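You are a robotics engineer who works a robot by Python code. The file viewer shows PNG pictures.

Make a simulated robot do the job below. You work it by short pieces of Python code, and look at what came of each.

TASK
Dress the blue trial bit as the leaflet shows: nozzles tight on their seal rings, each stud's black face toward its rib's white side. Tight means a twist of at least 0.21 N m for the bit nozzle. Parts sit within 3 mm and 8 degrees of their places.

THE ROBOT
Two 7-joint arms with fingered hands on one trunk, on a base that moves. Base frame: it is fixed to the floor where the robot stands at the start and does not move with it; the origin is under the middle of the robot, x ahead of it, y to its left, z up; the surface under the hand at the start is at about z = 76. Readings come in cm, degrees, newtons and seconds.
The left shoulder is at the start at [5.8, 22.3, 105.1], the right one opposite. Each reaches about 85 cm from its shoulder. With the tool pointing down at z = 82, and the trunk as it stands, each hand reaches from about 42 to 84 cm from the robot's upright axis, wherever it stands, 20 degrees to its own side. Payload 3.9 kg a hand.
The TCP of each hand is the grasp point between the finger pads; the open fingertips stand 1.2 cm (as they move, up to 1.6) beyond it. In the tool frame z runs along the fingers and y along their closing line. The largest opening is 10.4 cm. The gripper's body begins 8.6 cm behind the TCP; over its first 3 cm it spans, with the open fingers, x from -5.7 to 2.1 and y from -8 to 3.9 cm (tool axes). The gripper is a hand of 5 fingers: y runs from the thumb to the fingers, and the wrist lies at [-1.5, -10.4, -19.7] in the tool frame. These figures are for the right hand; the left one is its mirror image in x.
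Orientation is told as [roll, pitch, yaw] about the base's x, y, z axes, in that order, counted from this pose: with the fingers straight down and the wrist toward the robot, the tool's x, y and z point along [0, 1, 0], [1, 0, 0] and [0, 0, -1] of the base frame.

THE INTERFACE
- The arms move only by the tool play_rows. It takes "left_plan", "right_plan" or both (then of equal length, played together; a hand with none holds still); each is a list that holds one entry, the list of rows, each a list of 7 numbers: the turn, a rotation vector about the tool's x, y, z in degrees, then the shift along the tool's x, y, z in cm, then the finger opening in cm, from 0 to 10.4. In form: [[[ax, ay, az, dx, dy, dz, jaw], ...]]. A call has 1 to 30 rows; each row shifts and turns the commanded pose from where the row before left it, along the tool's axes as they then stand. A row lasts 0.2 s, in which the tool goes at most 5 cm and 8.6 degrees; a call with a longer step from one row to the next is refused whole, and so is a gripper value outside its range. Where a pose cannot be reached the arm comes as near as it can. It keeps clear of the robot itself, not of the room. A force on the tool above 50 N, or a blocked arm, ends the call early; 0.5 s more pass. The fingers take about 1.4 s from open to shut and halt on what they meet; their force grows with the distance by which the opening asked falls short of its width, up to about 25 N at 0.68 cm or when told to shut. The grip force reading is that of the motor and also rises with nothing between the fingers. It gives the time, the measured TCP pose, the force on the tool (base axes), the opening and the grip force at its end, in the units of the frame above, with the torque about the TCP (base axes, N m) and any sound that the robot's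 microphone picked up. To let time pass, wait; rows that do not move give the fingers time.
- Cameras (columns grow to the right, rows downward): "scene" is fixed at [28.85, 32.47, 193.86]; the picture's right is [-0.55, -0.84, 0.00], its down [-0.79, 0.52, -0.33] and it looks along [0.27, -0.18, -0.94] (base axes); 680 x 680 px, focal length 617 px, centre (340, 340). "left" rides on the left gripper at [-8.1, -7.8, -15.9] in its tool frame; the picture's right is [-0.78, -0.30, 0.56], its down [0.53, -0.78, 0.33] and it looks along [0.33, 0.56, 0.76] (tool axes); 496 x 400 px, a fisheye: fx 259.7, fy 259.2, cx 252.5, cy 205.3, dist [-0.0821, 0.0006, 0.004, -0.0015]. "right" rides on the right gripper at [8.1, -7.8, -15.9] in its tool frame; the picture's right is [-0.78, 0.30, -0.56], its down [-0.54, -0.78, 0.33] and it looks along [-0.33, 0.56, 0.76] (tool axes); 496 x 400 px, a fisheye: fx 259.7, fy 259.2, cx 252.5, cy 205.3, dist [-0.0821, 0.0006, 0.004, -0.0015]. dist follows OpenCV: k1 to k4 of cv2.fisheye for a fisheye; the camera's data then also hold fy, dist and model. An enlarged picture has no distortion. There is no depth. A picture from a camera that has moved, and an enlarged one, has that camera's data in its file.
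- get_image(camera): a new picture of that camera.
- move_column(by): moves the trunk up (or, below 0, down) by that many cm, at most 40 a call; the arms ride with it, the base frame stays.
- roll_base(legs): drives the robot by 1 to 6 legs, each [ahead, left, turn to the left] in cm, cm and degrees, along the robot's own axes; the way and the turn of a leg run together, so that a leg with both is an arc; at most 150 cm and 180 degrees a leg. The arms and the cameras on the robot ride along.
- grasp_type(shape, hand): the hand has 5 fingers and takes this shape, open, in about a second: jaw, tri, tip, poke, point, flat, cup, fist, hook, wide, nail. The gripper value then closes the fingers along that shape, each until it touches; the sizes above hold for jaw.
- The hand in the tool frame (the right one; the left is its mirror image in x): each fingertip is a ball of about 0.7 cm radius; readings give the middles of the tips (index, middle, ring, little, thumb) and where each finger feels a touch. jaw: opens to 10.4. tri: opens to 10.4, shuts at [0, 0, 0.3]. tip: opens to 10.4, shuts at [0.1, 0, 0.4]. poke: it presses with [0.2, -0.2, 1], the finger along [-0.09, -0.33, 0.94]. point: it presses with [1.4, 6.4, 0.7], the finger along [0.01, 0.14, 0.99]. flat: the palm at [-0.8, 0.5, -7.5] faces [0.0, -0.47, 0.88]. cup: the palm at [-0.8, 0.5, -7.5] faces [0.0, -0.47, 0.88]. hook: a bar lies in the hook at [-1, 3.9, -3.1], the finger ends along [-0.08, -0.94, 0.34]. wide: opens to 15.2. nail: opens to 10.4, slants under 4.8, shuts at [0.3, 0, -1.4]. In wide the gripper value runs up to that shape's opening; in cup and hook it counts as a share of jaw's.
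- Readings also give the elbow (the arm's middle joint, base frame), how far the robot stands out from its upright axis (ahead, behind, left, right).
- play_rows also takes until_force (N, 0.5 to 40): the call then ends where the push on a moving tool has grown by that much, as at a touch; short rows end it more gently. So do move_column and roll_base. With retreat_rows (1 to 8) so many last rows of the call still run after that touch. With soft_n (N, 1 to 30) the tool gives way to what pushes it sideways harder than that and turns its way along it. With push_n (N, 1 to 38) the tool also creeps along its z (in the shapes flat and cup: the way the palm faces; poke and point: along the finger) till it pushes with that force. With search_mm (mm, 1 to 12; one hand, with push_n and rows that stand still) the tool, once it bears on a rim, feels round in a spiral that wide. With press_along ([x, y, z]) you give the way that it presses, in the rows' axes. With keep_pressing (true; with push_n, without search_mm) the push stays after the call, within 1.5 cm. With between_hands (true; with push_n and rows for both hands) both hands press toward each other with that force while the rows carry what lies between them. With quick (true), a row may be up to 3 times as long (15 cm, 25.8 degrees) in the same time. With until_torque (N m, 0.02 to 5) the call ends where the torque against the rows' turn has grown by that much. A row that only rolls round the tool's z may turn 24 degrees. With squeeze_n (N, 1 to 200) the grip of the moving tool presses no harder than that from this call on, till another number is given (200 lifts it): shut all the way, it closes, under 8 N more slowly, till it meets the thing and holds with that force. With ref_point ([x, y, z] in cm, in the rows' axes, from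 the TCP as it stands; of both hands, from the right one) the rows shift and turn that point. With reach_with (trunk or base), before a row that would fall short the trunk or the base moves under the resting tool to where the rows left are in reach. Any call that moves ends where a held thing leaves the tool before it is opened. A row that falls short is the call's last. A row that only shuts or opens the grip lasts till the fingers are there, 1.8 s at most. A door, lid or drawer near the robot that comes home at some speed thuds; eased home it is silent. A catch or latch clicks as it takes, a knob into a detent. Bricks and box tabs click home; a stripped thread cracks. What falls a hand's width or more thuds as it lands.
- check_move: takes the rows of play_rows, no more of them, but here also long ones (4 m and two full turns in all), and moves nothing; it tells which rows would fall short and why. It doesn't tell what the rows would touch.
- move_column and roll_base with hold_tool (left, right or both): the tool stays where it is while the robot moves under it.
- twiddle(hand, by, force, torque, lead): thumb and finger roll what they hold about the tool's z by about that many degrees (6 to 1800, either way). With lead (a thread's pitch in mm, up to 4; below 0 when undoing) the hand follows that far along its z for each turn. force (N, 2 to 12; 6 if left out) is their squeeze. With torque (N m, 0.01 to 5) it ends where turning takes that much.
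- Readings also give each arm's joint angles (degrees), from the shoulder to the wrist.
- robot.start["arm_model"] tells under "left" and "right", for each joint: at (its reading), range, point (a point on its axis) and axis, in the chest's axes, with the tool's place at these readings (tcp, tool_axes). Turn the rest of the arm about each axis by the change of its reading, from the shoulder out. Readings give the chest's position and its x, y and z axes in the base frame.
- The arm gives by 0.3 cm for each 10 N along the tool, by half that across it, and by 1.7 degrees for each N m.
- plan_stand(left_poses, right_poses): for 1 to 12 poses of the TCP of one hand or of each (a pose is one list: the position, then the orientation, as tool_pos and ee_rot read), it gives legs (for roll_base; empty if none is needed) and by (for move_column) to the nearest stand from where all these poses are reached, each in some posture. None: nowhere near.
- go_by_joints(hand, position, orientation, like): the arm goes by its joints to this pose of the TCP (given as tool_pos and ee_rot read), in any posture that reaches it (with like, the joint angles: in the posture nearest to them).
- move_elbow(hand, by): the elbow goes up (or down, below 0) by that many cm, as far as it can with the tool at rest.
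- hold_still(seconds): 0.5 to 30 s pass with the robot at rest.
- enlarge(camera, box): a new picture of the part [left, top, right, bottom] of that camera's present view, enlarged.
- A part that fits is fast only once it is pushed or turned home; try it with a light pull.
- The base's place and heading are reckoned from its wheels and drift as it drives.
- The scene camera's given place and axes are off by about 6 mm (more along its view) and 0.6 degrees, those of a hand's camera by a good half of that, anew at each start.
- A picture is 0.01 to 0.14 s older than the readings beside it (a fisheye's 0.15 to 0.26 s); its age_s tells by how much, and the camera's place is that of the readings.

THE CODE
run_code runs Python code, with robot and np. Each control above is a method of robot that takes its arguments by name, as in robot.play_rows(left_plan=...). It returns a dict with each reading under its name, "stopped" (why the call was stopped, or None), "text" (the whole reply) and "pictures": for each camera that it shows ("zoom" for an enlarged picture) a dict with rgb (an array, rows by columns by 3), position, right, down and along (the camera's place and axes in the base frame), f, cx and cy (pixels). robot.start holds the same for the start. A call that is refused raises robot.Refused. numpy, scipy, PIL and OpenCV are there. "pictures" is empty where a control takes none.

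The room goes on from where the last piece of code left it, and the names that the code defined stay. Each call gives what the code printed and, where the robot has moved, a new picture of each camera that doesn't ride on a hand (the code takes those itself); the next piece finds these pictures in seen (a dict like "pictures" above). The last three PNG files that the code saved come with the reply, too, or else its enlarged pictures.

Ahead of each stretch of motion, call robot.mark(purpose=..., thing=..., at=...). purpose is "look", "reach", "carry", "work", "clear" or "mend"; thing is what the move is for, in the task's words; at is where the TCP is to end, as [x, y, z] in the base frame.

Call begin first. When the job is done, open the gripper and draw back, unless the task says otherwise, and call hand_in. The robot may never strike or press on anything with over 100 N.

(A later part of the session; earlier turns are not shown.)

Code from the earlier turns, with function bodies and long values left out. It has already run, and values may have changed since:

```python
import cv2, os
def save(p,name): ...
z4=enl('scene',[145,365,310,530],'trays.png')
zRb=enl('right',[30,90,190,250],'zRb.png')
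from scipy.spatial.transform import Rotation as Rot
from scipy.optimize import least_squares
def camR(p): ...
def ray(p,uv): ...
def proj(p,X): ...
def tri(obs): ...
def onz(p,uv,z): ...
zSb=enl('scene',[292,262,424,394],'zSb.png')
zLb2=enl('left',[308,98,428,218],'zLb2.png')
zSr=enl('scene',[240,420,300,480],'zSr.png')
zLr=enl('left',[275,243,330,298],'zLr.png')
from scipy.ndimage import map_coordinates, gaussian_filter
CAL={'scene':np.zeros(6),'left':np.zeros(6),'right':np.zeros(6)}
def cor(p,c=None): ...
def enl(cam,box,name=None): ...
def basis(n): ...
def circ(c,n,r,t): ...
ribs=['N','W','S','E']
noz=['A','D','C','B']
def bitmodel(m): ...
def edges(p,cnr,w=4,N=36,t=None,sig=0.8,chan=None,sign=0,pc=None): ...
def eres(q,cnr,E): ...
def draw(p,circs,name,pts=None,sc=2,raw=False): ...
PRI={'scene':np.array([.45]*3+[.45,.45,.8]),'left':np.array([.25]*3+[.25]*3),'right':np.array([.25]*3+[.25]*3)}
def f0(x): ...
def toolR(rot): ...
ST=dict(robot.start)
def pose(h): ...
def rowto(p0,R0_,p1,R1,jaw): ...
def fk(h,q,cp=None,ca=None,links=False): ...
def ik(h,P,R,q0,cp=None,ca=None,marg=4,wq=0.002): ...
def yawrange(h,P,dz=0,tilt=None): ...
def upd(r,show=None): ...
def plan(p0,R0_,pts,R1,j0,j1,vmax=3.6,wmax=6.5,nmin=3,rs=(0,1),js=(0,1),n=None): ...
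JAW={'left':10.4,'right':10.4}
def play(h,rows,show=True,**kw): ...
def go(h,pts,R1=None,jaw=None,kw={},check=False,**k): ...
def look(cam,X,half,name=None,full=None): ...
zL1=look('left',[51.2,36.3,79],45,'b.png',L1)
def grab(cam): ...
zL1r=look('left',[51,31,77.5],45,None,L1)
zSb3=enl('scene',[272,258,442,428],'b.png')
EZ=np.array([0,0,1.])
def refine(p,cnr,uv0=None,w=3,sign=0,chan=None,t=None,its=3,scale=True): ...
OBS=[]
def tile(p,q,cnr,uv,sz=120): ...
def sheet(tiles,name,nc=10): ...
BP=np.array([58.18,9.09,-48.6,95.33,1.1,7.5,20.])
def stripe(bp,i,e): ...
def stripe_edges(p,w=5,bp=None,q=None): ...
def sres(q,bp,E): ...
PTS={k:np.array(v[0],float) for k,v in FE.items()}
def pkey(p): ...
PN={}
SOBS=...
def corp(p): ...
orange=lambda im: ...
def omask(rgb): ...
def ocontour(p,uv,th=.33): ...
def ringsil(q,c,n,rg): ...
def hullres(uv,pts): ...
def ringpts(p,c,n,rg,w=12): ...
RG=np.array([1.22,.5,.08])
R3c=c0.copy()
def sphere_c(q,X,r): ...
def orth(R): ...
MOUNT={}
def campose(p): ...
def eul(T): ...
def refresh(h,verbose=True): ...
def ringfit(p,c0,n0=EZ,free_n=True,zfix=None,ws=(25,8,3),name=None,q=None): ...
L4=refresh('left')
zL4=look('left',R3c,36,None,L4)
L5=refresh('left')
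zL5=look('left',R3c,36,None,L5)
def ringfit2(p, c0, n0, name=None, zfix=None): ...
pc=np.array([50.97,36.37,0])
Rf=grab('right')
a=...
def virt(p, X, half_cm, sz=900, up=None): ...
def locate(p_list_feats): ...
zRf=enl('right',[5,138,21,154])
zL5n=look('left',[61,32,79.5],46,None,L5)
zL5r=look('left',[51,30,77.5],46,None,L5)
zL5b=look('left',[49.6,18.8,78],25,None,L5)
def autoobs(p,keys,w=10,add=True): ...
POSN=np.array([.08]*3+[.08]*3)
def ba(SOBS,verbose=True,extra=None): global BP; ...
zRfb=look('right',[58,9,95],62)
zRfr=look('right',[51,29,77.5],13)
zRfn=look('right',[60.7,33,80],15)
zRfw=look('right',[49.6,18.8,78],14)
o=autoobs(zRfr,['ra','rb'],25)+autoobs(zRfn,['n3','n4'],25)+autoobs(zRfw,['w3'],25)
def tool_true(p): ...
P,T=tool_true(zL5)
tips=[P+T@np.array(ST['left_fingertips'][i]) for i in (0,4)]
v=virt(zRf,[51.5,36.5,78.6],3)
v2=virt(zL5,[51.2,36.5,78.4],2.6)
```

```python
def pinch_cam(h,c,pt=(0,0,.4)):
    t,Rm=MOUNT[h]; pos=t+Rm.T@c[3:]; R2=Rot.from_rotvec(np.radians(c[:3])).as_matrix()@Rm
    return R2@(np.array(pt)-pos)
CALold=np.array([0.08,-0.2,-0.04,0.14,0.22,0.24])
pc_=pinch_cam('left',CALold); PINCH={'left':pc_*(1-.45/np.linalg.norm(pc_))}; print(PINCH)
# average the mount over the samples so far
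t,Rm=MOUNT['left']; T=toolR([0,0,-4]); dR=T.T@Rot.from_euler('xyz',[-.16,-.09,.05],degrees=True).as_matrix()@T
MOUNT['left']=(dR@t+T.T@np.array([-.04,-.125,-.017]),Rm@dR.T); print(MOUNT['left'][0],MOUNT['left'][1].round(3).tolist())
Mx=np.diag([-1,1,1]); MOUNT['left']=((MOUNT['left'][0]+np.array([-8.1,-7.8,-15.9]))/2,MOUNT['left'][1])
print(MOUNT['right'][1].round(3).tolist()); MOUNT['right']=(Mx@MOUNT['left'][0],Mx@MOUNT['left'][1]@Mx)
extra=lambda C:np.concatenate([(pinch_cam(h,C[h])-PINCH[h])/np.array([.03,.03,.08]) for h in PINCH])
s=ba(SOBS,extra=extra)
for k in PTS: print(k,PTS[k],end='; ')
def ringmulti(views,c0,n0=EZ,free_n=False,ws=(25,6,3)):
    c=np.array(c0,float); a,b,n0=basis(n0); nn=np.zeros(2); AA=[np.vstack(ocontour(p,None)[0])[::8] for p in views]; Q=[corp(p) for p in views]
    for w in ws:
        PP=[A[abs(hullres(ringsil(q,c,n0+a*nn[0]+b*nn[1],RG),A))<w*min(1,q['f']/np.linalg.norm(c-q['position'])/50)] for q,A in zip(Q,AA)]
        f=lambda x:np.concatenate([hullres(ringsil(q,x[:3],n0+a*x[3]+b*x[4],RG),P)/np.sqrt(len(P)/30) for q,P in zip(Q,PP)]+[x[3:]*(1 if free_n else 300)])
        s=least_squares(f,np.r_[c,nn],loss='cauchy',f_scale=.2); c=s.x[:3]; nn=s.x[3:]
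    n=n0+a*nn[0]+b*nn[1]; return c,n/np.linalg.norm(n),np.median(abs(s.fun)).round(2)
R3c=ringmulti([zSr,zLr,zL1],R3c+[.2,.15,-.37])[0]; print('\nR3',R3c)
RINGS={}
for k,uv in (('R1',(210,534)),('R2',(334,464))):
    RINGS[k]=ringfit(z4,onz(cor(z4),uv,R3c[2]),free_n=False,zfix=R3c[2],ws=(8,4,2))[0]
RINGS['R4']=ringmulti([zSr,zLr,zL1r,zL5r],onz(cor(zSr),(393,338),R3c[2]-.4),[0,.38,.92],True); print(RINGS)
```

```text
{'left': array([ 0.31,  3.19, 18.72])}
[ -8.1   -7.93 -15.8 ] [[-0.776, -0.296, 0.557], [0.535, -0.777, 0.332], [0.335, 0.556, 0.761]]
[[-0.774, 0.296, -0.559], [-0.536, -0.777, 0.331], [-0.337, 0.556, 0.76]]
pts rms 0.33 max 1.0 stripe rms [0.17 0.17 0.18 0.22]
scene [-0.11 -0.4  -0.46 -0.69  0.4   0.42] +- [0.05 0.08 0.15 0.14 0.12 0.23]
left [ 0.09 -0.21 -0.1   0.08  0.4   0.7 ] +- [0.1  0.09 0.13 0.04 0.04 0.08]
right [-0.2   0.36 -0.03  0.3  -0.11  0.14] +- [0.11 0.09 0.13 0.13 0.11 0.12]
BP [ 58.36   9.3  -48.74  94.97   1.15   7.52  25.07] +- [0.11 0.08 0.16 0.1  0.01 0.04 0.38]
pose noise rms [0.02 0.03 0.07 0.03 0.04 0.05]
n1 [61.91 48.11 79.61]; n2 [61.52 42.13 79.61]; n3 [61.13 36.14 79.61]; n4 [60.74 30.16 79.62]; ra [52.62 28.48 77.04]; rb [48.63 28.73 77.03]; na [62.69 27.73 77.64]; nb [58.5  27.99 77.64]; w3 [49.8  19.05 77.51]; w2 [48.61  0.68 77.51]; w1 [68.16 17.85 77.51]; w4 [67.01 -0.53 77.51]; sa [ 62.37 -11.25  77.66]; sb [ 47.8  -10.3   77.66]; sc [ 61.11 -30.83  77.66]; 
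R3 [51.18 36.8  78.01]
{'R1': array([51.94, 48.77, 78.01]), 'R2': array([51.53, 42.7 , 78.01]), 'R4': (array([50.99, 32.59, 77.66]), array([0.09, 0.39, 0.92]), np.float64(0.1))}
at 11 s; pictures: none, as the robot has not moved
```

```python
P,T=tool_true(zL5); ST['left_tool_pos']=P; ST['left_ee_rot']=eul(T); print(P,eul(T))
h2=RINGS['R2']+[0,0,2.9]
robot.mark(purpose='clear',thing='seal ring',at=list(P+[0,0,1.2]))
play('left',[[0,0,0,0,0,-.12,1.4],[0,0,0,0,0,-.17,2.0],[0,0,0,0,0,-.22,2.7],[0,0,0,0,0,-.3,3.4],[0,0,0,0,0,-.45,3.8]])
Lx=refresh('left'); zx=look('left',[52,36.8,78],40,'a.png',Lx)
```

```text
[51.07 36.74 78.67] [-0.15  0.17 -4.28]
left t 12.9 pos [51.13, 36.79, 79.88] rot [-0.2, 0.2, -4.3] F [0.3, 0.3, -0.2] T [0.01, 0.02, -0.01] open 3.44 gf 0.0
    left joints allow a turn about the tool's z of: [190.0, -150.0]
   rest pose [50.98 36.92 79.8 ] [-0.19  0.21 -4.27] vs reading [-0.15  0.13 -0.08] [0.01 0.01 0.03]
at 13 s; pictures: scene, a.png
```

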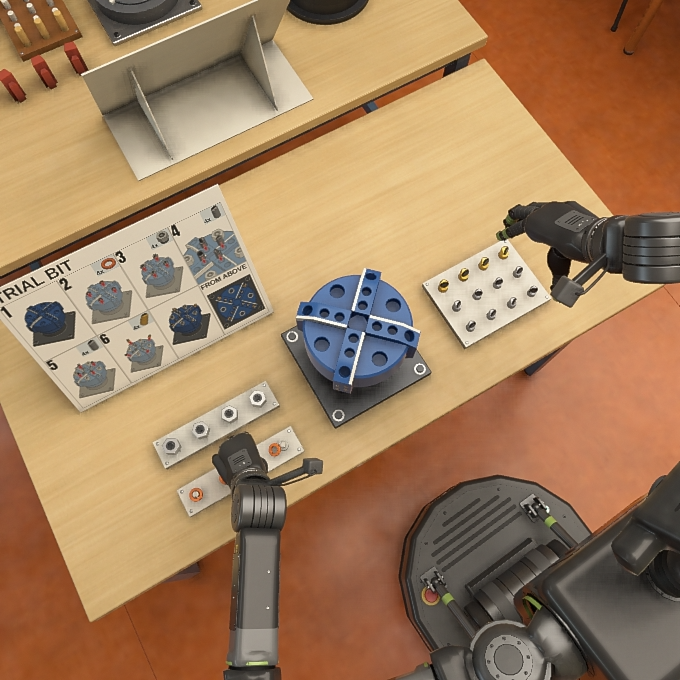

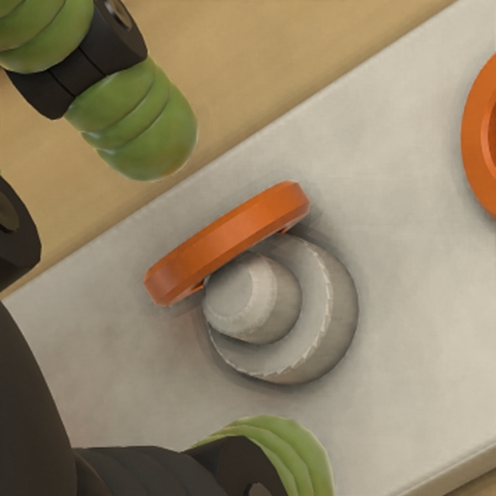

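```python
def blend(h):
    # mean of the reading and the picture's pose
    P0,T0=pose(h); p=grab(h); P,T=campose(p)
    if np.linalg.norm(P-P0)<.35: P=(P+P0)/2; T=orth(T+T0)
    ST[h+'_tool_pos']=P; ST[h+'_ee_rot']=eul(T); return p
def ring_rel(X,n=EZ,free_n=False,name='a.png',half=40):
    F=blend('left'); z=look('left',X,half,None,F)
    c,nn,N,e=ringfit(z,X,n,free_n=free_n,name=name); P,T=campose(z)
    print('ring',c,nn,N,e,'in tool',T.T@(c-P),T.T@nn); return T.T@(c-P),T.T@nn,z
ST['left_tool_pos']=np.array([51.07,36.8,79.87])
robot.mark(purpose='reach',thing='seal ring',at=list(RINGS['R2']+[0,0,.4]))
go('left',[[51.1,36.9,81.8],RINGS['R2']+[0,-.2,4.2],RINGS['R2']+[0,0,2.2]],toolR([0,0,-4]),jaw=3.4,vmax=2.2)
d,n,z=ring_rel(RINGS['R2'])
```

```text
left t 14.3 pos [51.35, 42.63, 80.09] rot [0.2, 0.0, -4.3] F [0.5, -0.1, -0.3] T [0.02, 0.01, -0.01] open 3.34 gf 0.0
    left joints allow a turn about the tool's z of: [170.0, -160.0]
   rows 5 err [-0.18 -0.07 -0.12] [ 0.2  -0.01 -0.3 ] q [76.4, 81.1, -72.8, 103.9, 70.7, -50.4, 23.8]
ring [51.46 42.55 78.17] [-0.    0.01  1.  ] 249 0.14 in tool [-0.06 -0.02  1.95] [ 0.01 -0.   -1.  ]
at 14 s; pictures: scene, a.png
```

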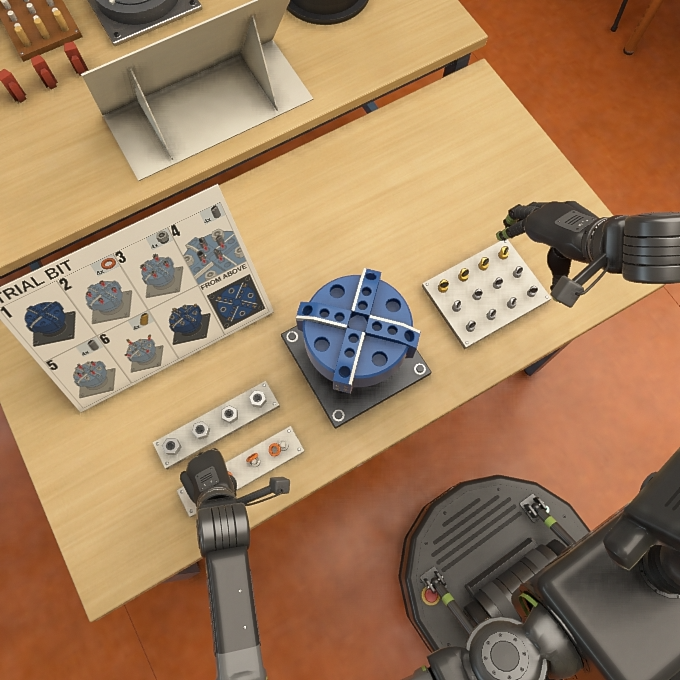

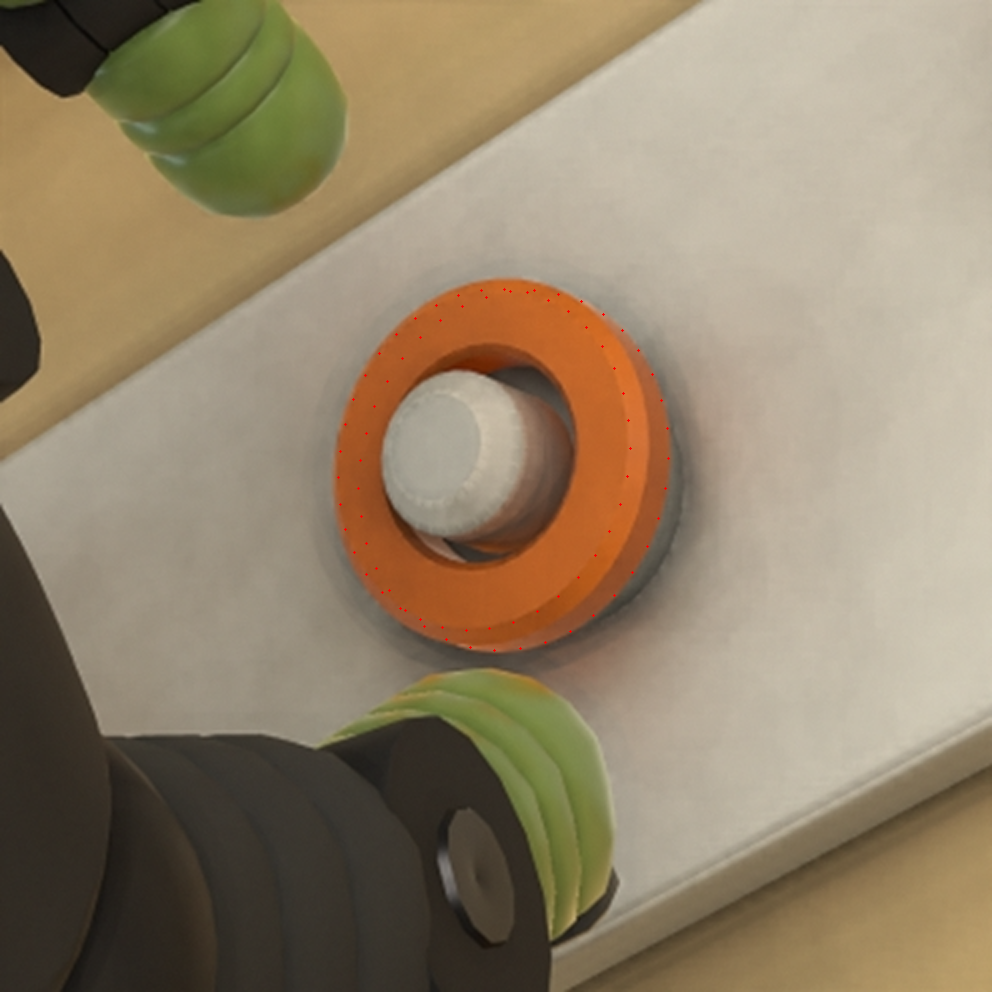

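```python
def rel(h,d,jaw=None,n=3,rv=(0,0,0),hold=0,**kw):
    w=np.diff(.5-.5*np.cos(np.linspace(0,np.pi,n+1))); j0=JAW[h]; j1=j0 if jaw is None else jaw; cs=np.cumsum(w)
    rows=[[float(x) for x in np.r_[np.array(rv)*a,np.array(d)*a,j0+(j1-j0)*c]] for a,c in zip(w,cs)]+[[0,0,0,0,0,0,j1]]*hold
    return play(h,rows,**kw)
rel('left',[-.03,.01,1.65],jaw=3.1,n=3)
d,n,z=ring_rel(RINGS['R2'],name='b.png')
if abs(d[2]-.4)<.2 and abs(d[:2]).max()<.2:
    play('left',[[0,0,0,0,0,0,0]],squeeze_n=5); print(ST['left_fingertips'])
    d,n,z=ring_rel(RINGS['R2'],free_n=True)
```

```text
left t 15.2 pos [51.61, 42.59, 78.42] rot [0.2, 0.0, -4.3] F [0.0, 0.0, 0.1] T [0.02, 0.02, 0.04] open 3.14 gf 0.1
    left joints allow a turn about the tool's z of: [170.0, -160.0]
ring [51.47 42.67 77.98] [-0.    0.01  1.  ] 265 0.19 in tool [ 0.01 -0.07  0.51] [ 0.01 -0.   -1.  ]
left t 16.5 pos [51.59, 42.6, 78.44] rot [0.2, 0.0, -4.3] F [-0.6, -0.9, 0.8] T [-0.02, 0.02, -0.02] open 1.49 gf 5.0
    left_touch: [[0.01, 0.98, 0.54], -, -, -, [0.01, -1.2, 0.29]] | left joints allow a turn about the tool's z of: [170.0, -160.0]
[[0.08, 1.62, 0.45], [0.82, -0.37, -5.18], [2.47, -0.76, -6.0], [3.47, -0.81, -6.62], [0.02, -1.84, 0.29]]
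ring [51.34 42.72 78.22] [0.02 0.   1.  ] 186 0.16 in tool [ 0.04 -0.18  0.3 ] [ 0.01  0.02 -1.  ]
at 17 s; pictures: scene, b.png, a.png
```

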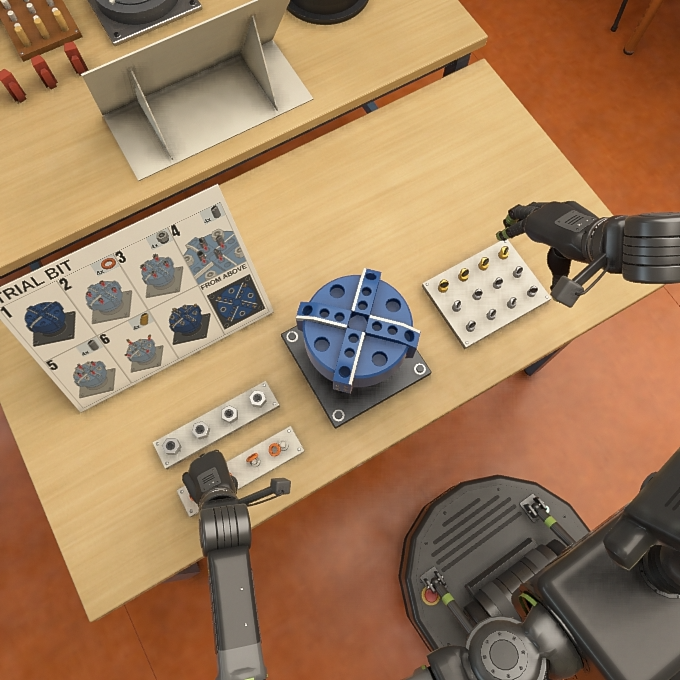

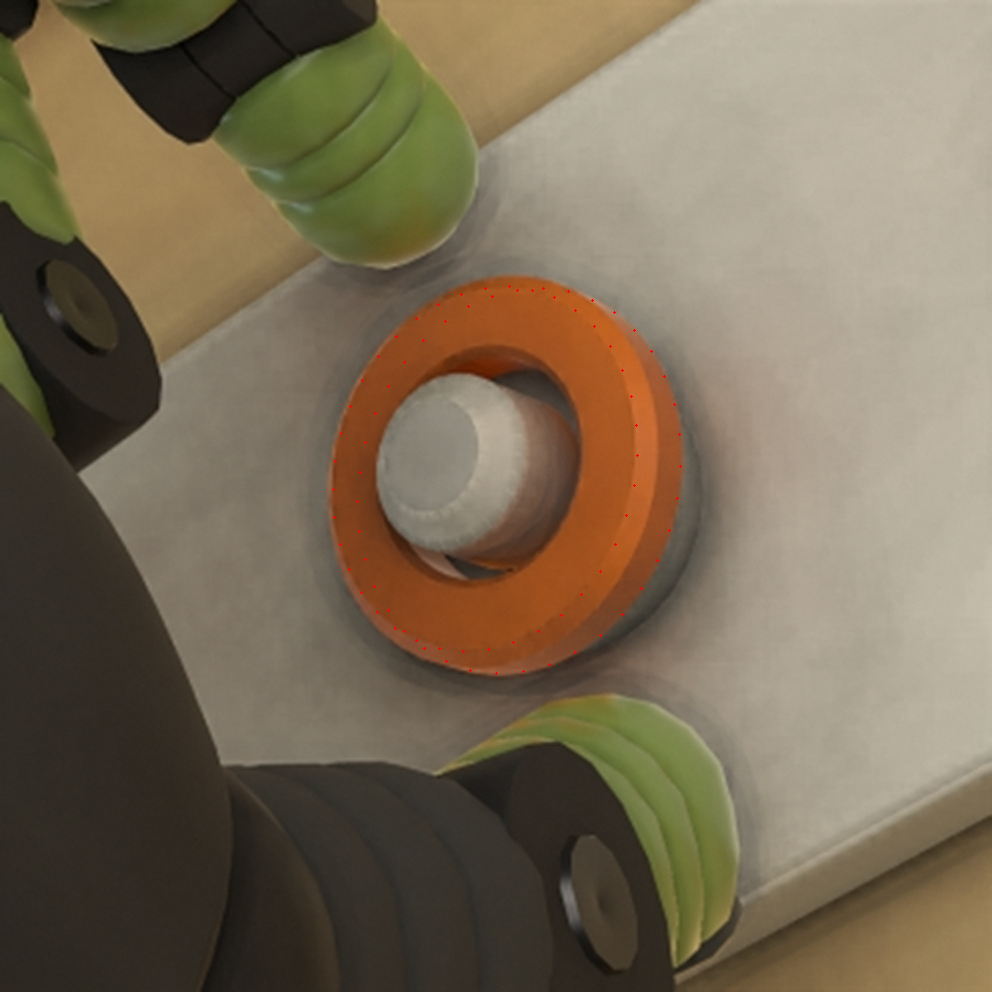

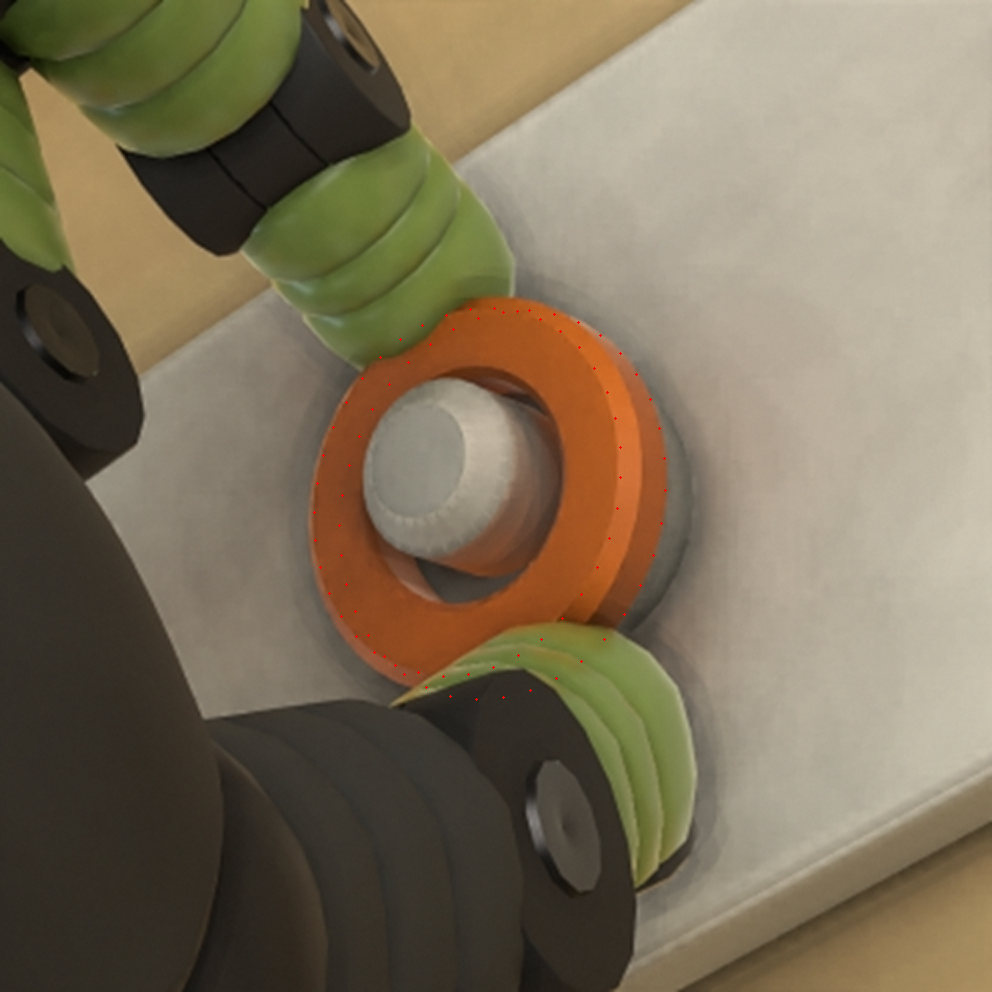

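```python
HP=dict(Rn=7.2,dz=1.38,R1=3.2,R2=5.9,R3=9.05)
def holes(bp=None):
    bp=BP if bp is None else bp; o={}; c=np.array([bp[0],bp[1],bp[3]])
    for i,k in enumerate(ribs):
        a=np.radians(bp[2]+90*i); e=np.array([np.cos(a),np.sin(a),0]); t=np.radians(25)
        o[k+'1']=(c+HP['R1']*e,EZ,.92); o[k+'2']=(c+HP['R2']*e,EZ,.92)
        o[k+'3']=(c+HP['R3']*e-EZ*(HP['R3']-bp[5])*np.tan(t),np.cos(t)*EZ+np.sin(t)*e,.92)
        a+=np.pi/4; e=np.array([np.cos(a),np.sin(a),0]); o[noz[i]]=(c+HP['Rn']*e-EZ*HP['dz'],EZ,1.38)
    return o
HO=holes(); print({k:HO[k][0] for k in 'ABCD'})
D=HO['D'][0]; P=pose('left')[0]
robot.mark(purpose='carry',thing='seal ring',at=list(D+[0,0,1.3]))
go('left',[P+[0,0,3],P+[0,0,8],[53,35,98],D+[-.5,3,8.5],D+[0,0,5.5],D+[0,0,2.6]],toolR([0,0,-4]),check=True)
F=blend('left'); zD=look('left',D+[0,0,1],42,None,F); zDb=look('left',[58.4,9.3,95],110,None,F)
print(ST['left_fingertips'])
draw(zD,[HO['D']],'a.png');draw(zDb,HO.values(),'b.png');
```

```text
{'A': array([65.54,  8.83, 93.59]), 'B': array([57.89,  2.12, 93.59]), 'C': array([51.17,  9.77, 93.59]), 'D': array([58.83, 16.49, 93.59])}
left t 21.0 pos [59.01, 16.55, 96.27] rot [0.0, -0.3, -3.7] F [-1.2, -0.4, -0.3] T [0.01, -0.01, 0.0] open 1.38 gf 4.4
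    left_touch: [[-0.11, 1.07, 0.48], -, -, -, [-0.08, -1.36, 0.4]] | left joints allow a turn about the tool's z of: [120.0, -130.0]
   rows 17 err [0.18 0.06 0.08] [-0.02 -0.3   0.3 ] q [98.9, 40.0, -68.8, 98.8, 62.7, -87.5, 50.5]
[[-0.06, 1.49, 0.5], [0.79, -0.25, -5.74], [2.49, -0.52, -6.43], [3.73, -0.63, -6.94], [-0.04, -1.84, 0.44]]
at 21 s; pictures: scene, a.png, b.png
```

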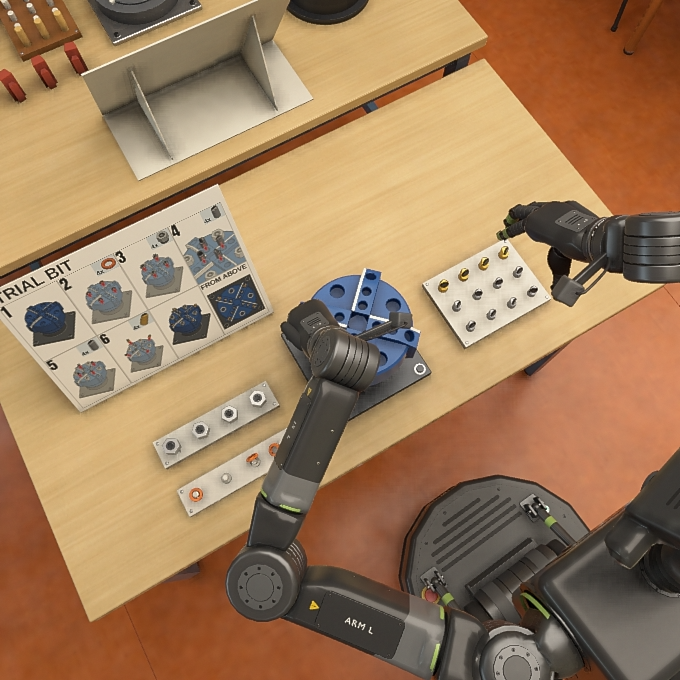

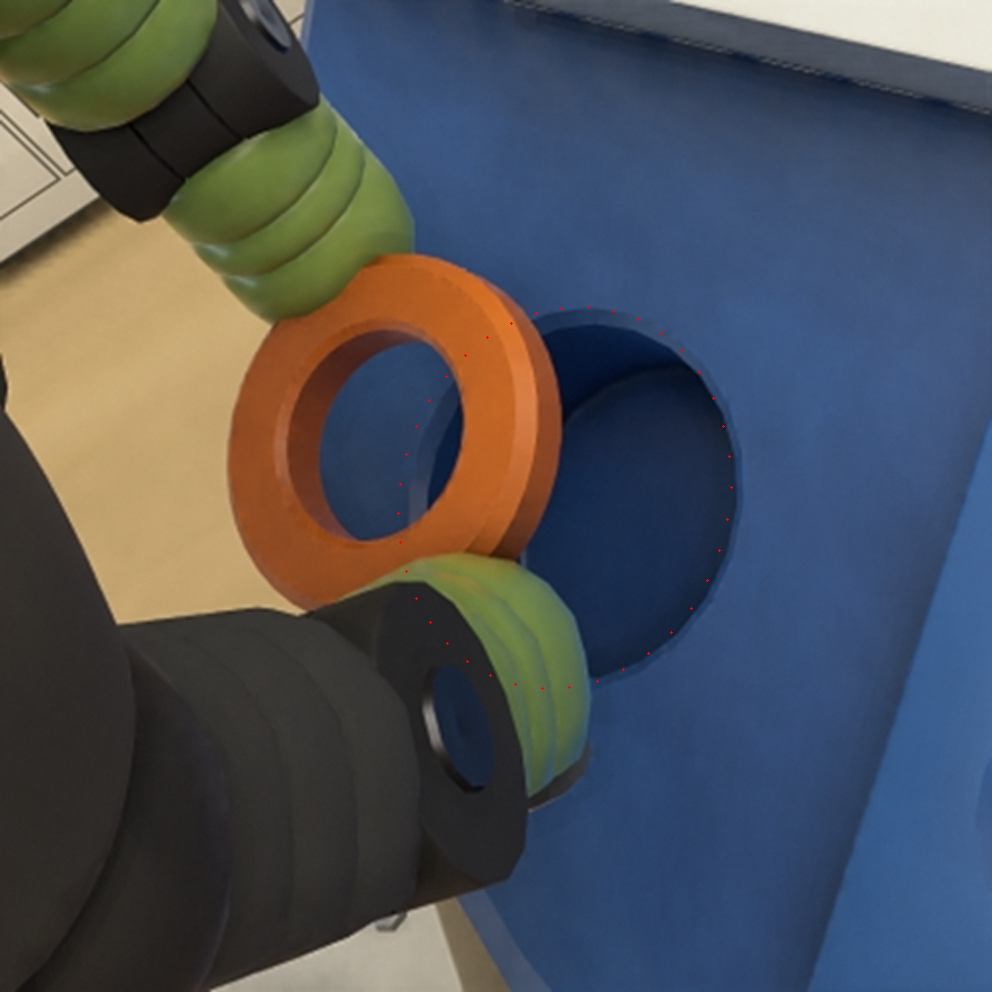

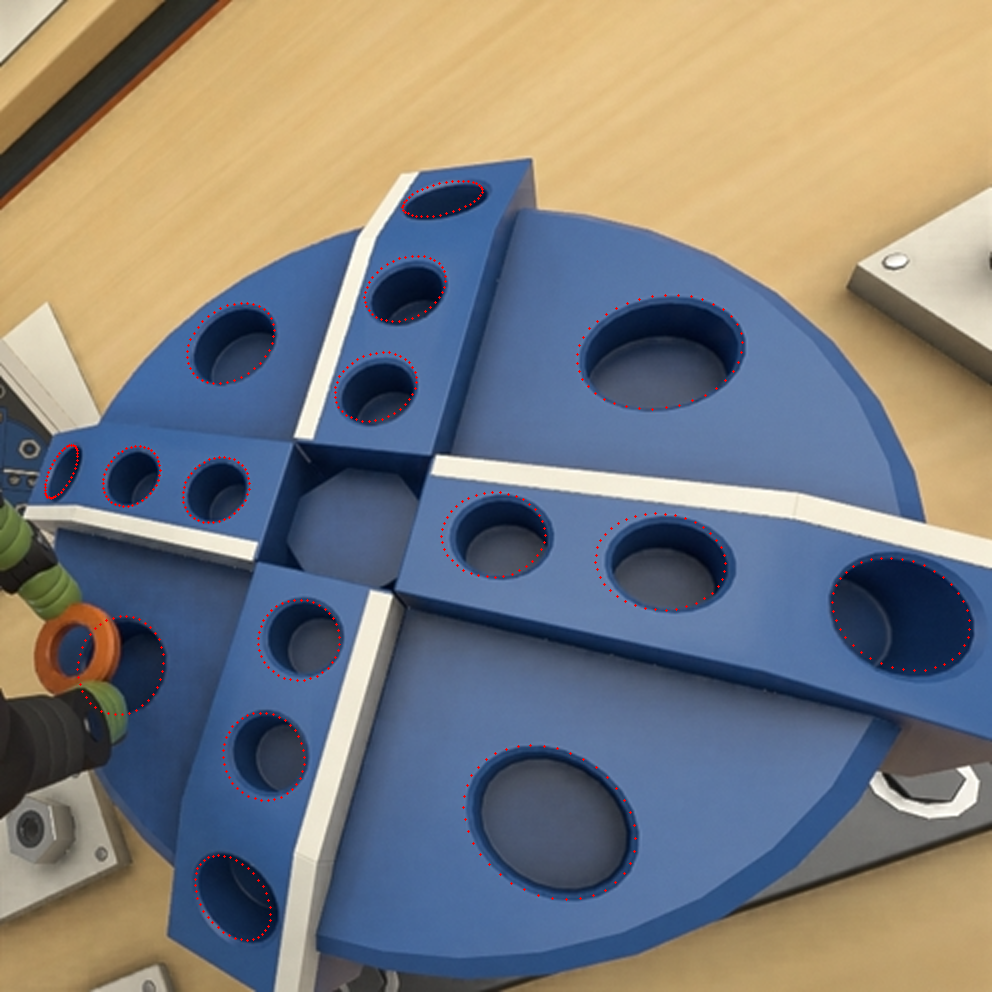

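```python
def loc_bit(pics,ws=(10,3),use_holes=(),verbose=True):
    key=pkey(pics[0]); cam=pics[0]['cam']; x=PN.get(key,np.zeros(6)).copy()
    for w in ws:
        ES=[(p,stripe_edges(p,w,q=cor(p,CAL[cam]+x))) for p in pics]
        EH=[] if w==ws[0] else [(p,k,rim_edges(p,HO[k],cor(p,CAL[cam]+x))) for p in pics for k in use_holes]
        def f(x):
            Q={id(p):cor(p,CAL[cam]+x) for p in pics}
            return np.concatenate([sres(Q[id(p)],BP,E)/.4 for p,E in ES if len(E)]+[eres(Q[id(p)],HO[k],E)/.8 for p,k,E in EH if len(E)]+[x/POSN])
        s=least_squares(f,x,loss='cauchy',f_scale=1.5); x=s.x
    PN[key]=x
    if verbose: print('   loc',x,'n',[len(E) for p,E in ES],sum(len(e[2]) for e in EH),'res',np.median(abs(s.fun)).round(2))
    return x
def rim_edges(p,cnr,q,wcm=.045):
    sc=q['f']/((np.array(cnr[0])-q['position'])@q['along'])
    E=edges(p,cnr,max(1.2,wcm*sc),N=40,pc=q,sig=.7,chan=lambda im:3*im[...,2])
    if len(E)==0: return E
    # only where the face just outside the rim is blue
    o=np.clip((E[:,1:3]+3*E[:,3:5]).astype(int),0,p['rgb'].shape[0]-1); c=p['rgb'][o[:,1],o[:,0]].astype(float)
    i=np.clip((E[:,1:3]-2*E[:,3:5]).astype(int),0,p['rgb'].shape[0]-1); ci=p['rgb'][i[:,1],i[:,0]].astype(float)
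    return E[(c[:,2]>c[:,0]+25)&(ci[:,2]>ci[:,0]+8)]
loc_bit([zDb]); SOBS.append((zDb,stripe_edges(zDb,3,q=corp(zDb))))
s=ba(SOBS,extra=extra); HO=holes()
zD2=look('left',[58.4,9.3,95],60,None,F); zD3=look('left',HO['C'][0],50,None,F); zD4=look('left',HO['E2'][0],55,None,F)
HP.update(rn=1.38,rs=.92)
def holes(bp=None,hp=None):
    bp=BP if bp is None else bp; hp=hp or HP; o={}; c=np.array([bp[0],bp[1],bp[3]])
    for i,k in enumerate(ribs):
        a=np.radians(bp[2]+90*i); e=np.array([np.cos(a),np.sin(a),0]); t=np.radians(25); n=np.cross(EZ,e)*hp.get('off',0)
        o[k+'1']=(c+n+hp['R1']*e,EZ,hp['rs']); o[k+'2']=(c+n+hp['R2']*e,EZ,hp['rs'])
        o[k+'3']=(c+n+hp['R3']*e-EZ*(hp['R3']-bp[5])*np.tan(t),np.cos(t)*EZ+np.sin(t)*e,hp['rs'])
        a+=np.pi/4; e=np.array([np.cos(a),np.sin(a),0]); o[noz[i]]=(c+hp['Rn']*e-EZ*hp['dz'],EZ,hp['rn'])
    return o
HP['off']=0.; ks=list(HP); pics=[zDb,zD2,zD3,zD4,zD,zSb3,zSb,zLb2]
for it in range(4):
    HO=holes(); QQ={id(p):corp(p) for p in pics}; EH=[(p,k,rim_edges(p,HO[k],QQ[id(p)],.06 if it<2 else .04)) for p in pics for k in HO]
    def f(x):
        Hh=holes(hp=dict(zip(ks,x))); return np.concatenate([eres(QQ[id(p)],Hh[k],E) for p,k,E in EH if len(E)])
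    s=least_squares(f,[HP[k] for k in ks],loss='cauchy',f_scale=.4); HP=dict(zip(ks,s.x))
print({k:round(v,3) for k,v in HP.items()},np.median(abs(s.fun)))
HO=holes()
draw(corp(zD4),HO.values(),'a.png',raw=True);draw(corp(zD),HO.values(),'b.png',raw=True)
o=ringfit(zD,HO['D'][0]+[0,0,2.3],q=corp(zD)); P,T=tool_true(zD); print(o,'tool',T.T@(o[0]-P),T.T@o[1],'TCP',P,eul(T),'hole',HO['D'][0])
```

```text
loc [-0.01  0.04  0.03 -0.06 -0.01 -0.03] n [79] 0 res 0.1
pts rms 0.33 max 1.0 stripe rms [0.17 0.17 0.18 0.22 0.13]
scene [-0.11 -0.41 -0.49 -0.69  0.4   0.43] +- [0.05 0.07 0.13 0.14 0.11 0.21]
left [ 0.07 -0.21 -0.12  0.08  0.41  0.7 ] +- [0.09 0.09 0.12 0.04 0.04 0.08]
right [-0.19  0.36 -0.06  0.3  -0.08  0.14] +- [0.1  0.09 0.12 0.12 0.1  0.12]
BP [ 58.34   9.29 -48.77  94.96   1.15   7.51  25.05] +- [0.09 0.06 0.14 0.09 0.01 0.03 0.32]
pose noise rms [0.02 0.03 0.06 0.04 0.04 0.05]
{'Rn': np.float64(7.197), 'dz': np.float64(1.409), 'R1': np.float64(3.238), 'R2': np.float64(5.918), 'R3': np.float64(9.053), 'rn': np.float64(1.386), 'rs': np.float64(0.897), 'off': np.float64(-0.002)} 0.2703370401587738
(array([58.75, 16.49, 95.97]), array([ 0.02, -0.01,  1.  ]), 156, np.float64(0.2)) tool [-0.01 -0.16  0.41] [-0.01  0.02 -1.  ] TCP [58.91 16.49 96.39] [-0.06 -0.3  -3.7 ] hole [58.82 16.47 93.55]
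at 21 s; pictures: a.png, b.png
```

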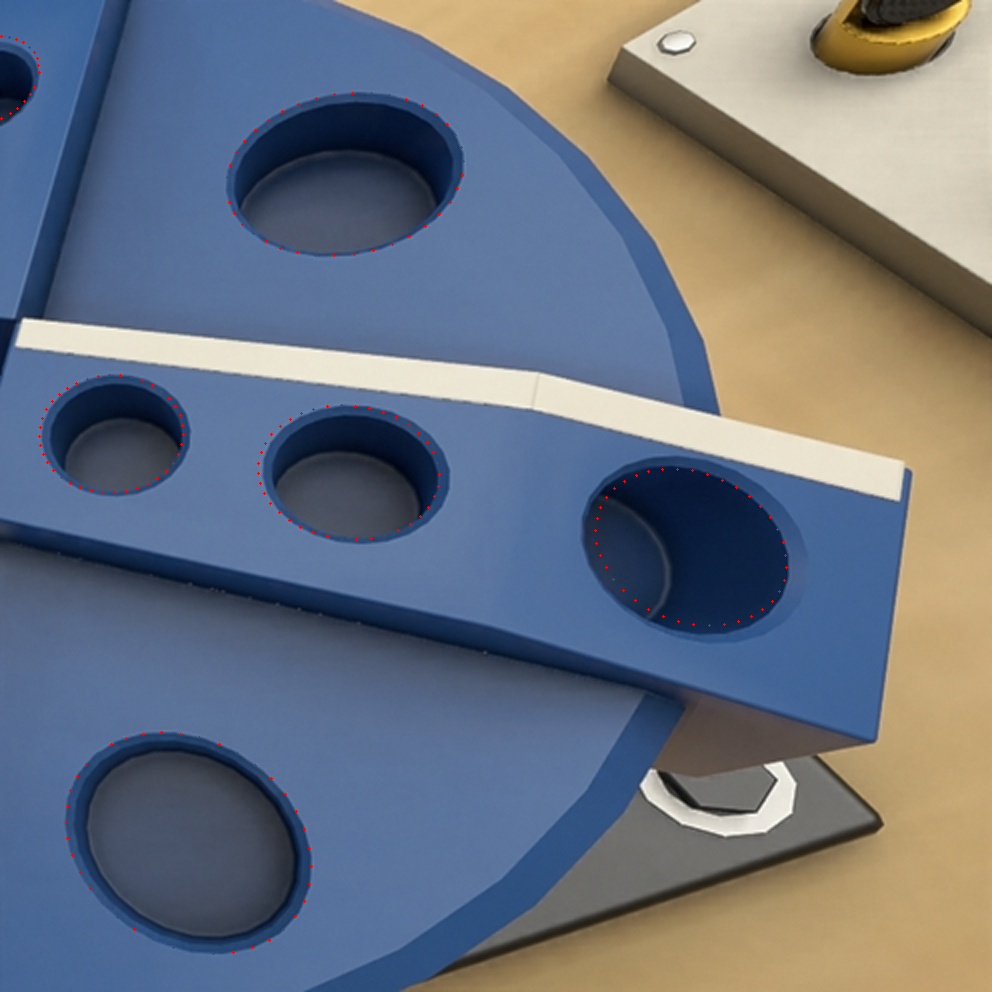

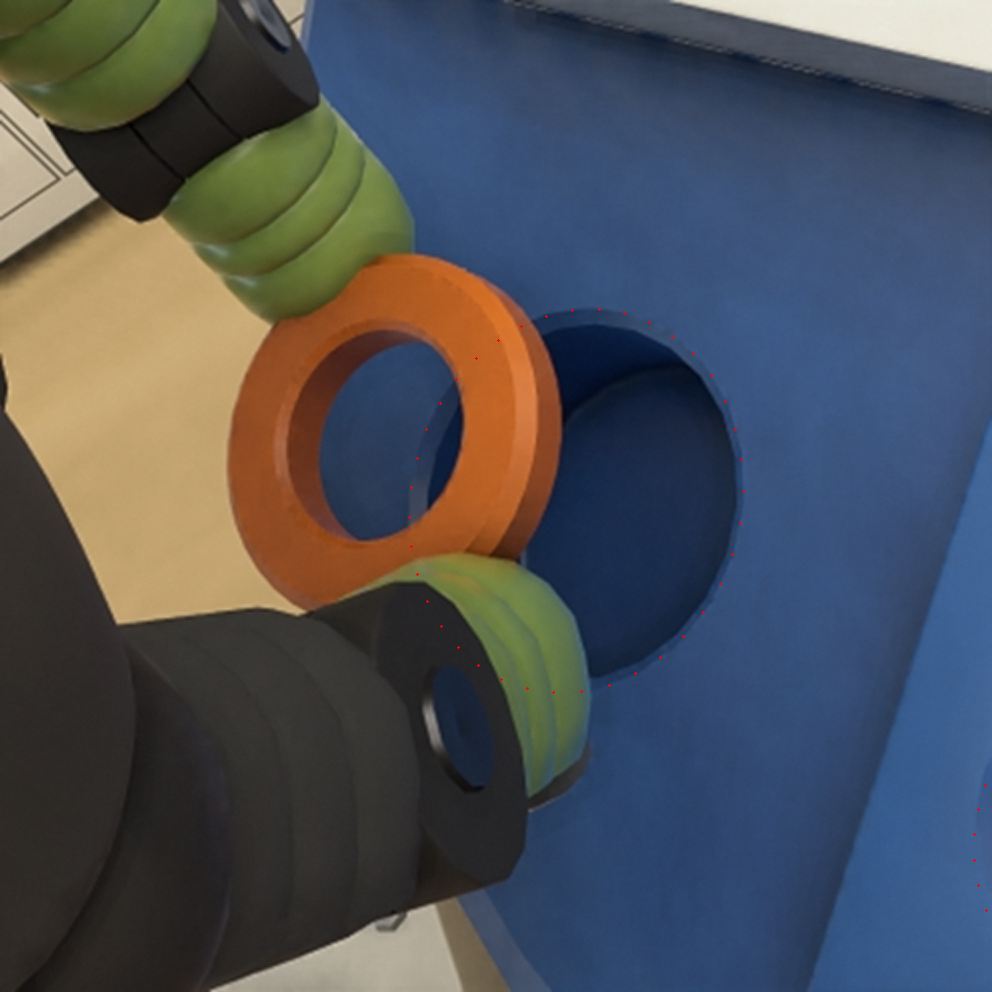

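```python
def settrue(p):
    P,T=tool_true(p); h=p['cam']; ST[h+'_tool_pos']=P; ST[h+'_ee_rot']=eul(T); return P,T
def see_bit(h,X,half=42,name=None,wide=110):
    F=grab(h); zb=look(h,[58.4,9.3,95],wide,None,F); z=look(h,X,half,None,F)
    loc_bit([zb,z],use_holes=[k for k in HO if k[-1]!='3' and k not in FILLED]); P,T=settrue(z); print('   true TCP',P,eul(T))
    return z,zb
FILLED=set()
settrue(zD)
robot.mark(purpose='carry',thing='seal ring',at=list(HO['D'][0]+[0,0,1.3]))
go('left',[HO['D'][0]+[.05,0,1.33]],toolR([0,0,-3.7]),vmax=1,kw=dict(squeeze_n=2))
z,zb=see_bit('left',HO['D'][0]+[0,0,.6]); print(ST['left_fingertips'])
o=ringfit(z,HO['D'][0]+[0,0,.9],q=corp(z)); P,T=pose('left'); print(o,'tool',T.T@(o[0]-P),'ring-hole',o[0]-HO['D'][0])
draw(corp(z),[HO['D'],(o[0]+o[1]*.23,o[1],1.1)],'a.png',raw=True);
```

```text
left t 22.1 pos [58.95, 16.57, 94.76] rot [0.2, 0.1, -3.6] F [-0.4, 0.1, 1.1] T [0.0, -0.06, 0.0] open 1.59 gf 2.1
    left_touch: [[-0.08, 1.28, 0.6], -, -, -, [0.01, -1.29, 0.21]] | left joints allow a turn about the tool's z of: [130.0, -130.0]
   rows 3 err [ 0.08  0.1  -0.12] [0.21 0.09 0.1 ] q [97.3, 40.3, -69.3, 99.5, 61.7, -86.8, 51.0]
   loc [-0.02 -0.08  0.09 -0.05 -0.06 -0.11] n [73, 0] 255 res 0.26
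   true TCP [58.83 16.58 94.86] [ 0.08  0.23 -3.64]
[[0.03, 1.5, 0.55], [0.9, -0.34, -5.23], [2.51, -0.63, -6.12], [3.6, -0.69, -6.64], [-0.01, -1.91, 0.39]]
(array([58.65, 16.61, 94.51]), array([0.03, 0.  , 1.  ]), 168, np.float64(0.17)) tool [ 0.02 -0.18  0.35] ring-hole [-0.17  0.14  0.96]
at 22 s; pictures: scene, a.png
```

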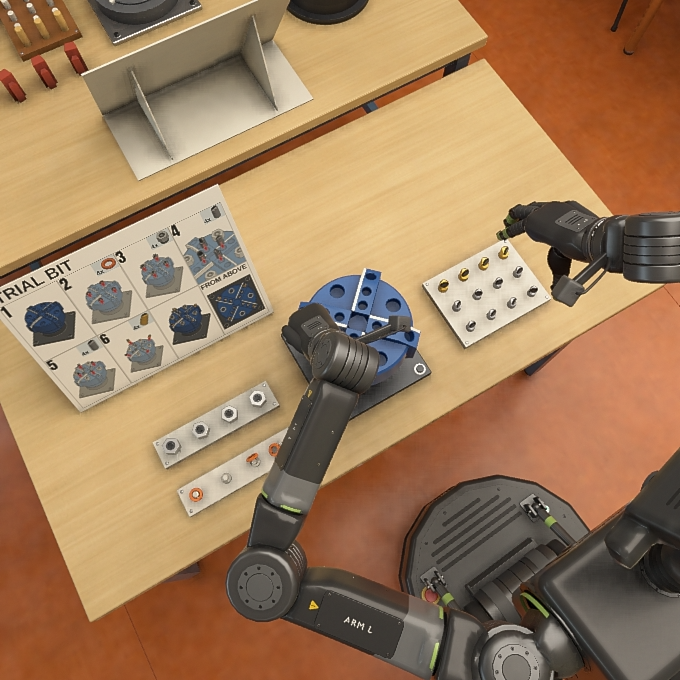

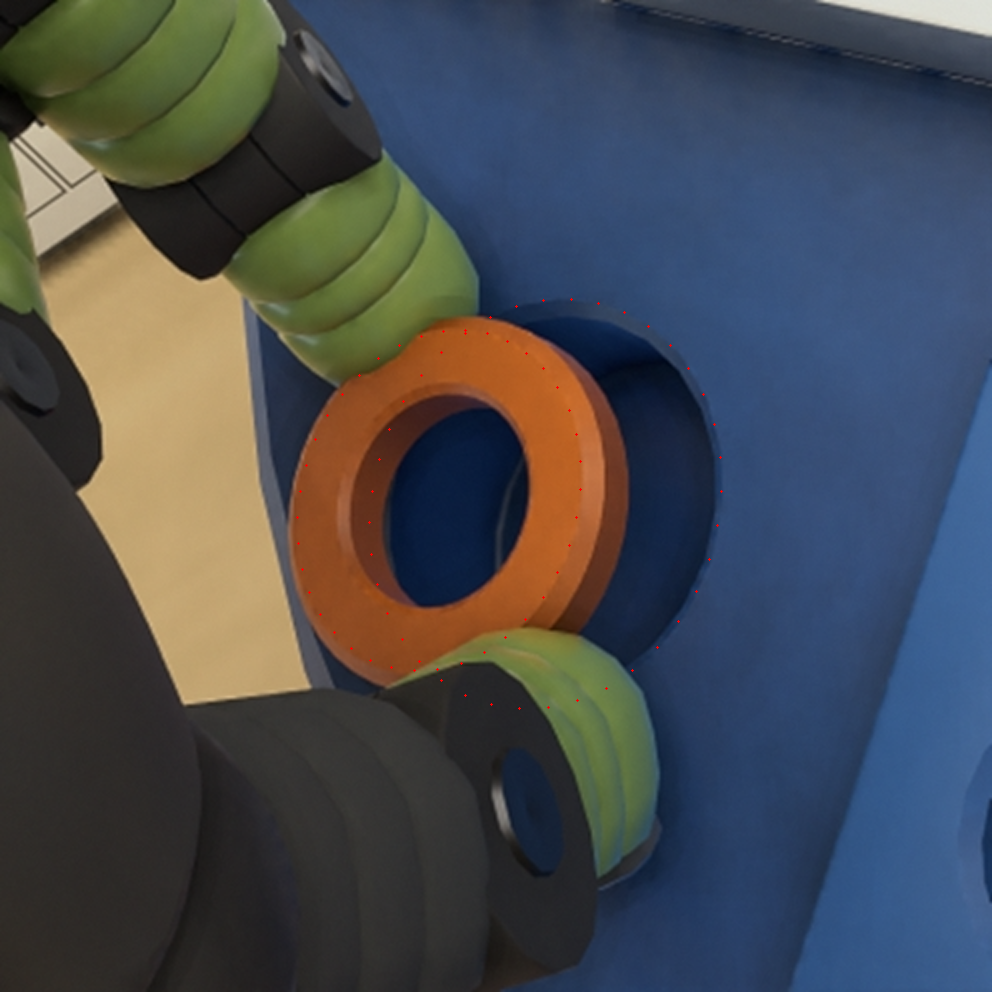

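```python
def nudge(h,dw,n=1,**kw):
    return rel(h,pose(h)[1].T@np.array(dw,float),n=n,**kw)
def ring_over(k,name='a.png',n0=EZ):
    z,zb=see_bit('left',HO[k][0]+[0,0,.6]); P,T=pose('left')
    o=ringfit(z,P+T@np.array([0,-.15,.38]),n0,q=corp(z)); print('   ring n',o[1],o[2:],'tool',T.T@(o[0]-P),'ring-hole',o[0]-HO[k][0])
    draw(corp(z),[HO[k],(o[0]+o[1]*.23,o[1],1.1)],name,raw=True,sc=1); return o[0]-HO[k][0],o[1]
nudge('left',[.11,-.13,0])
e,n=ring_over('D')
if np.hypot(e[0]+.06,e[1])<.09:
    robot.mark(purpose='clear',thing='seal ring',at=list(pose('left')[0]))
    play('left',[[0,0,0,0,0,0,j] for j in (1.6,2.0,2.35,2.7,3.1)])
    z=look('left',HO['D'][0],42,'b.png')
```

```text
left t 22.6 pos [58.94, 16.32, 94.74] rot [0.2, 0.2, -3.6] F [-1.1, 0.7, 1.0] T [-0.01, 0.01, 0.01] open 1.63 gf 1.8
    left_touch: [[-0.09, 1.29, 0.7], -, -, -, [0.04, -1.27, 0.22]] | left joints allow a turn about the tool's z of: [130.0, -130.0]
   loc [-0.07 -0.01  0.11 -0.2   0.1  -0.05] n [72, 0] 252 res 0.3
   true TCP [58.85 16.55 94.81] [ 0.04  0.22 -3.62]
   ring n [0.03 0.   1.  ] (172, np.float64(0.15)) tool [ 0.01 -0.18  0.36] ring-hole [-0.15  0.1   0.9 ]
at 23 s; pictures: scene, a.png
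```

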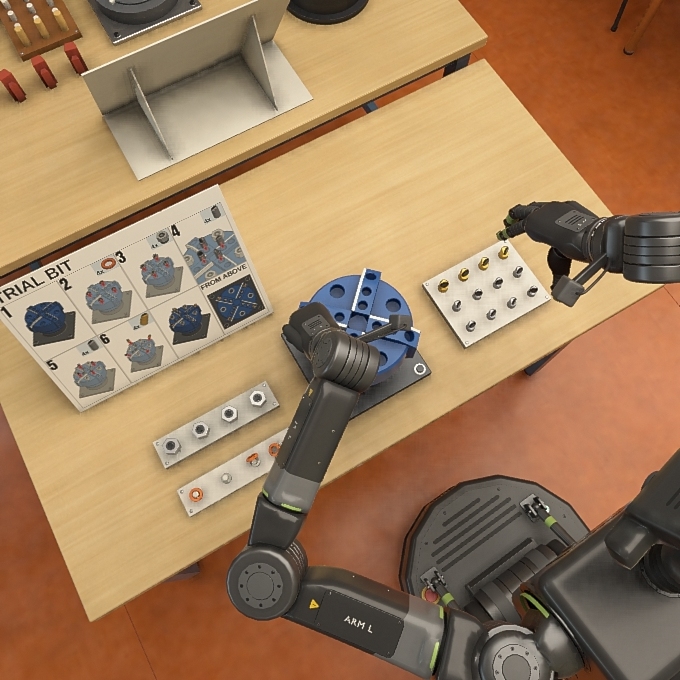

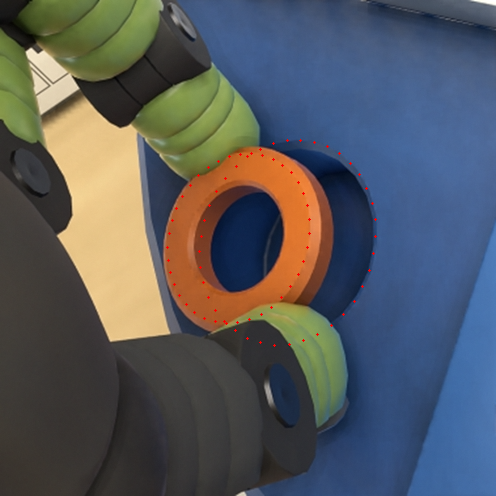

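```python
nudge('left',[.04,-.04,.1])
e,n=ring_over('D')
if np.hypot(e[0]+.06,e[1])<.1:
    robot.mark(purpose='clear',thing='seal ring',at=list(pose('left')[0]))
    play('left',[[0,0,0,0,0,0,j] for j in (1.6,2.0,2.35,2.7,3.1)])
    z=look('left',HO['D'][0],42,'b.png')
```

```text
left t 23.1 pos [59.01, 16.21, 94.88] rot [0.2, 0.2, -3.7] F [-0.4, -0.8, 0.2] T [0.02, -0.01, 0.02] open 1.63 gf 2.4
    left_touch: [[-0.15, 1.15, 0.57], -, -, -, [0.01, -1.35, 0.31]] | left joints allow a turn about the tool's z of: [120.0, -130.0]
   loc [-0.01 -0.04  0.11 -0.02  0.02  0.1 ] n [73, 0] 236 res 0.36
   true TCP [58.89 16.42 94.84] [ 0.08  0.19 -3.63]
   ring n [ 0.03 -0.    1.  ] (168, np.float64(0.19)) tool [ 0.02 -0.18  0.37] ring-hole [-0.11 -0.03  0.92]
left t 24.9 pos [59.01, 16.22, 94.9] rot [0.2, 0.1, -3.7] F [-1.1, -0.4, 0.2] T [0.04, -0.01, 0.03] open 3.18 gf 0.0
    left joints allow a turn about the tool's z of: [120.0, -130.0]
at 25 s; pictures: scene, a.png, b.png
```

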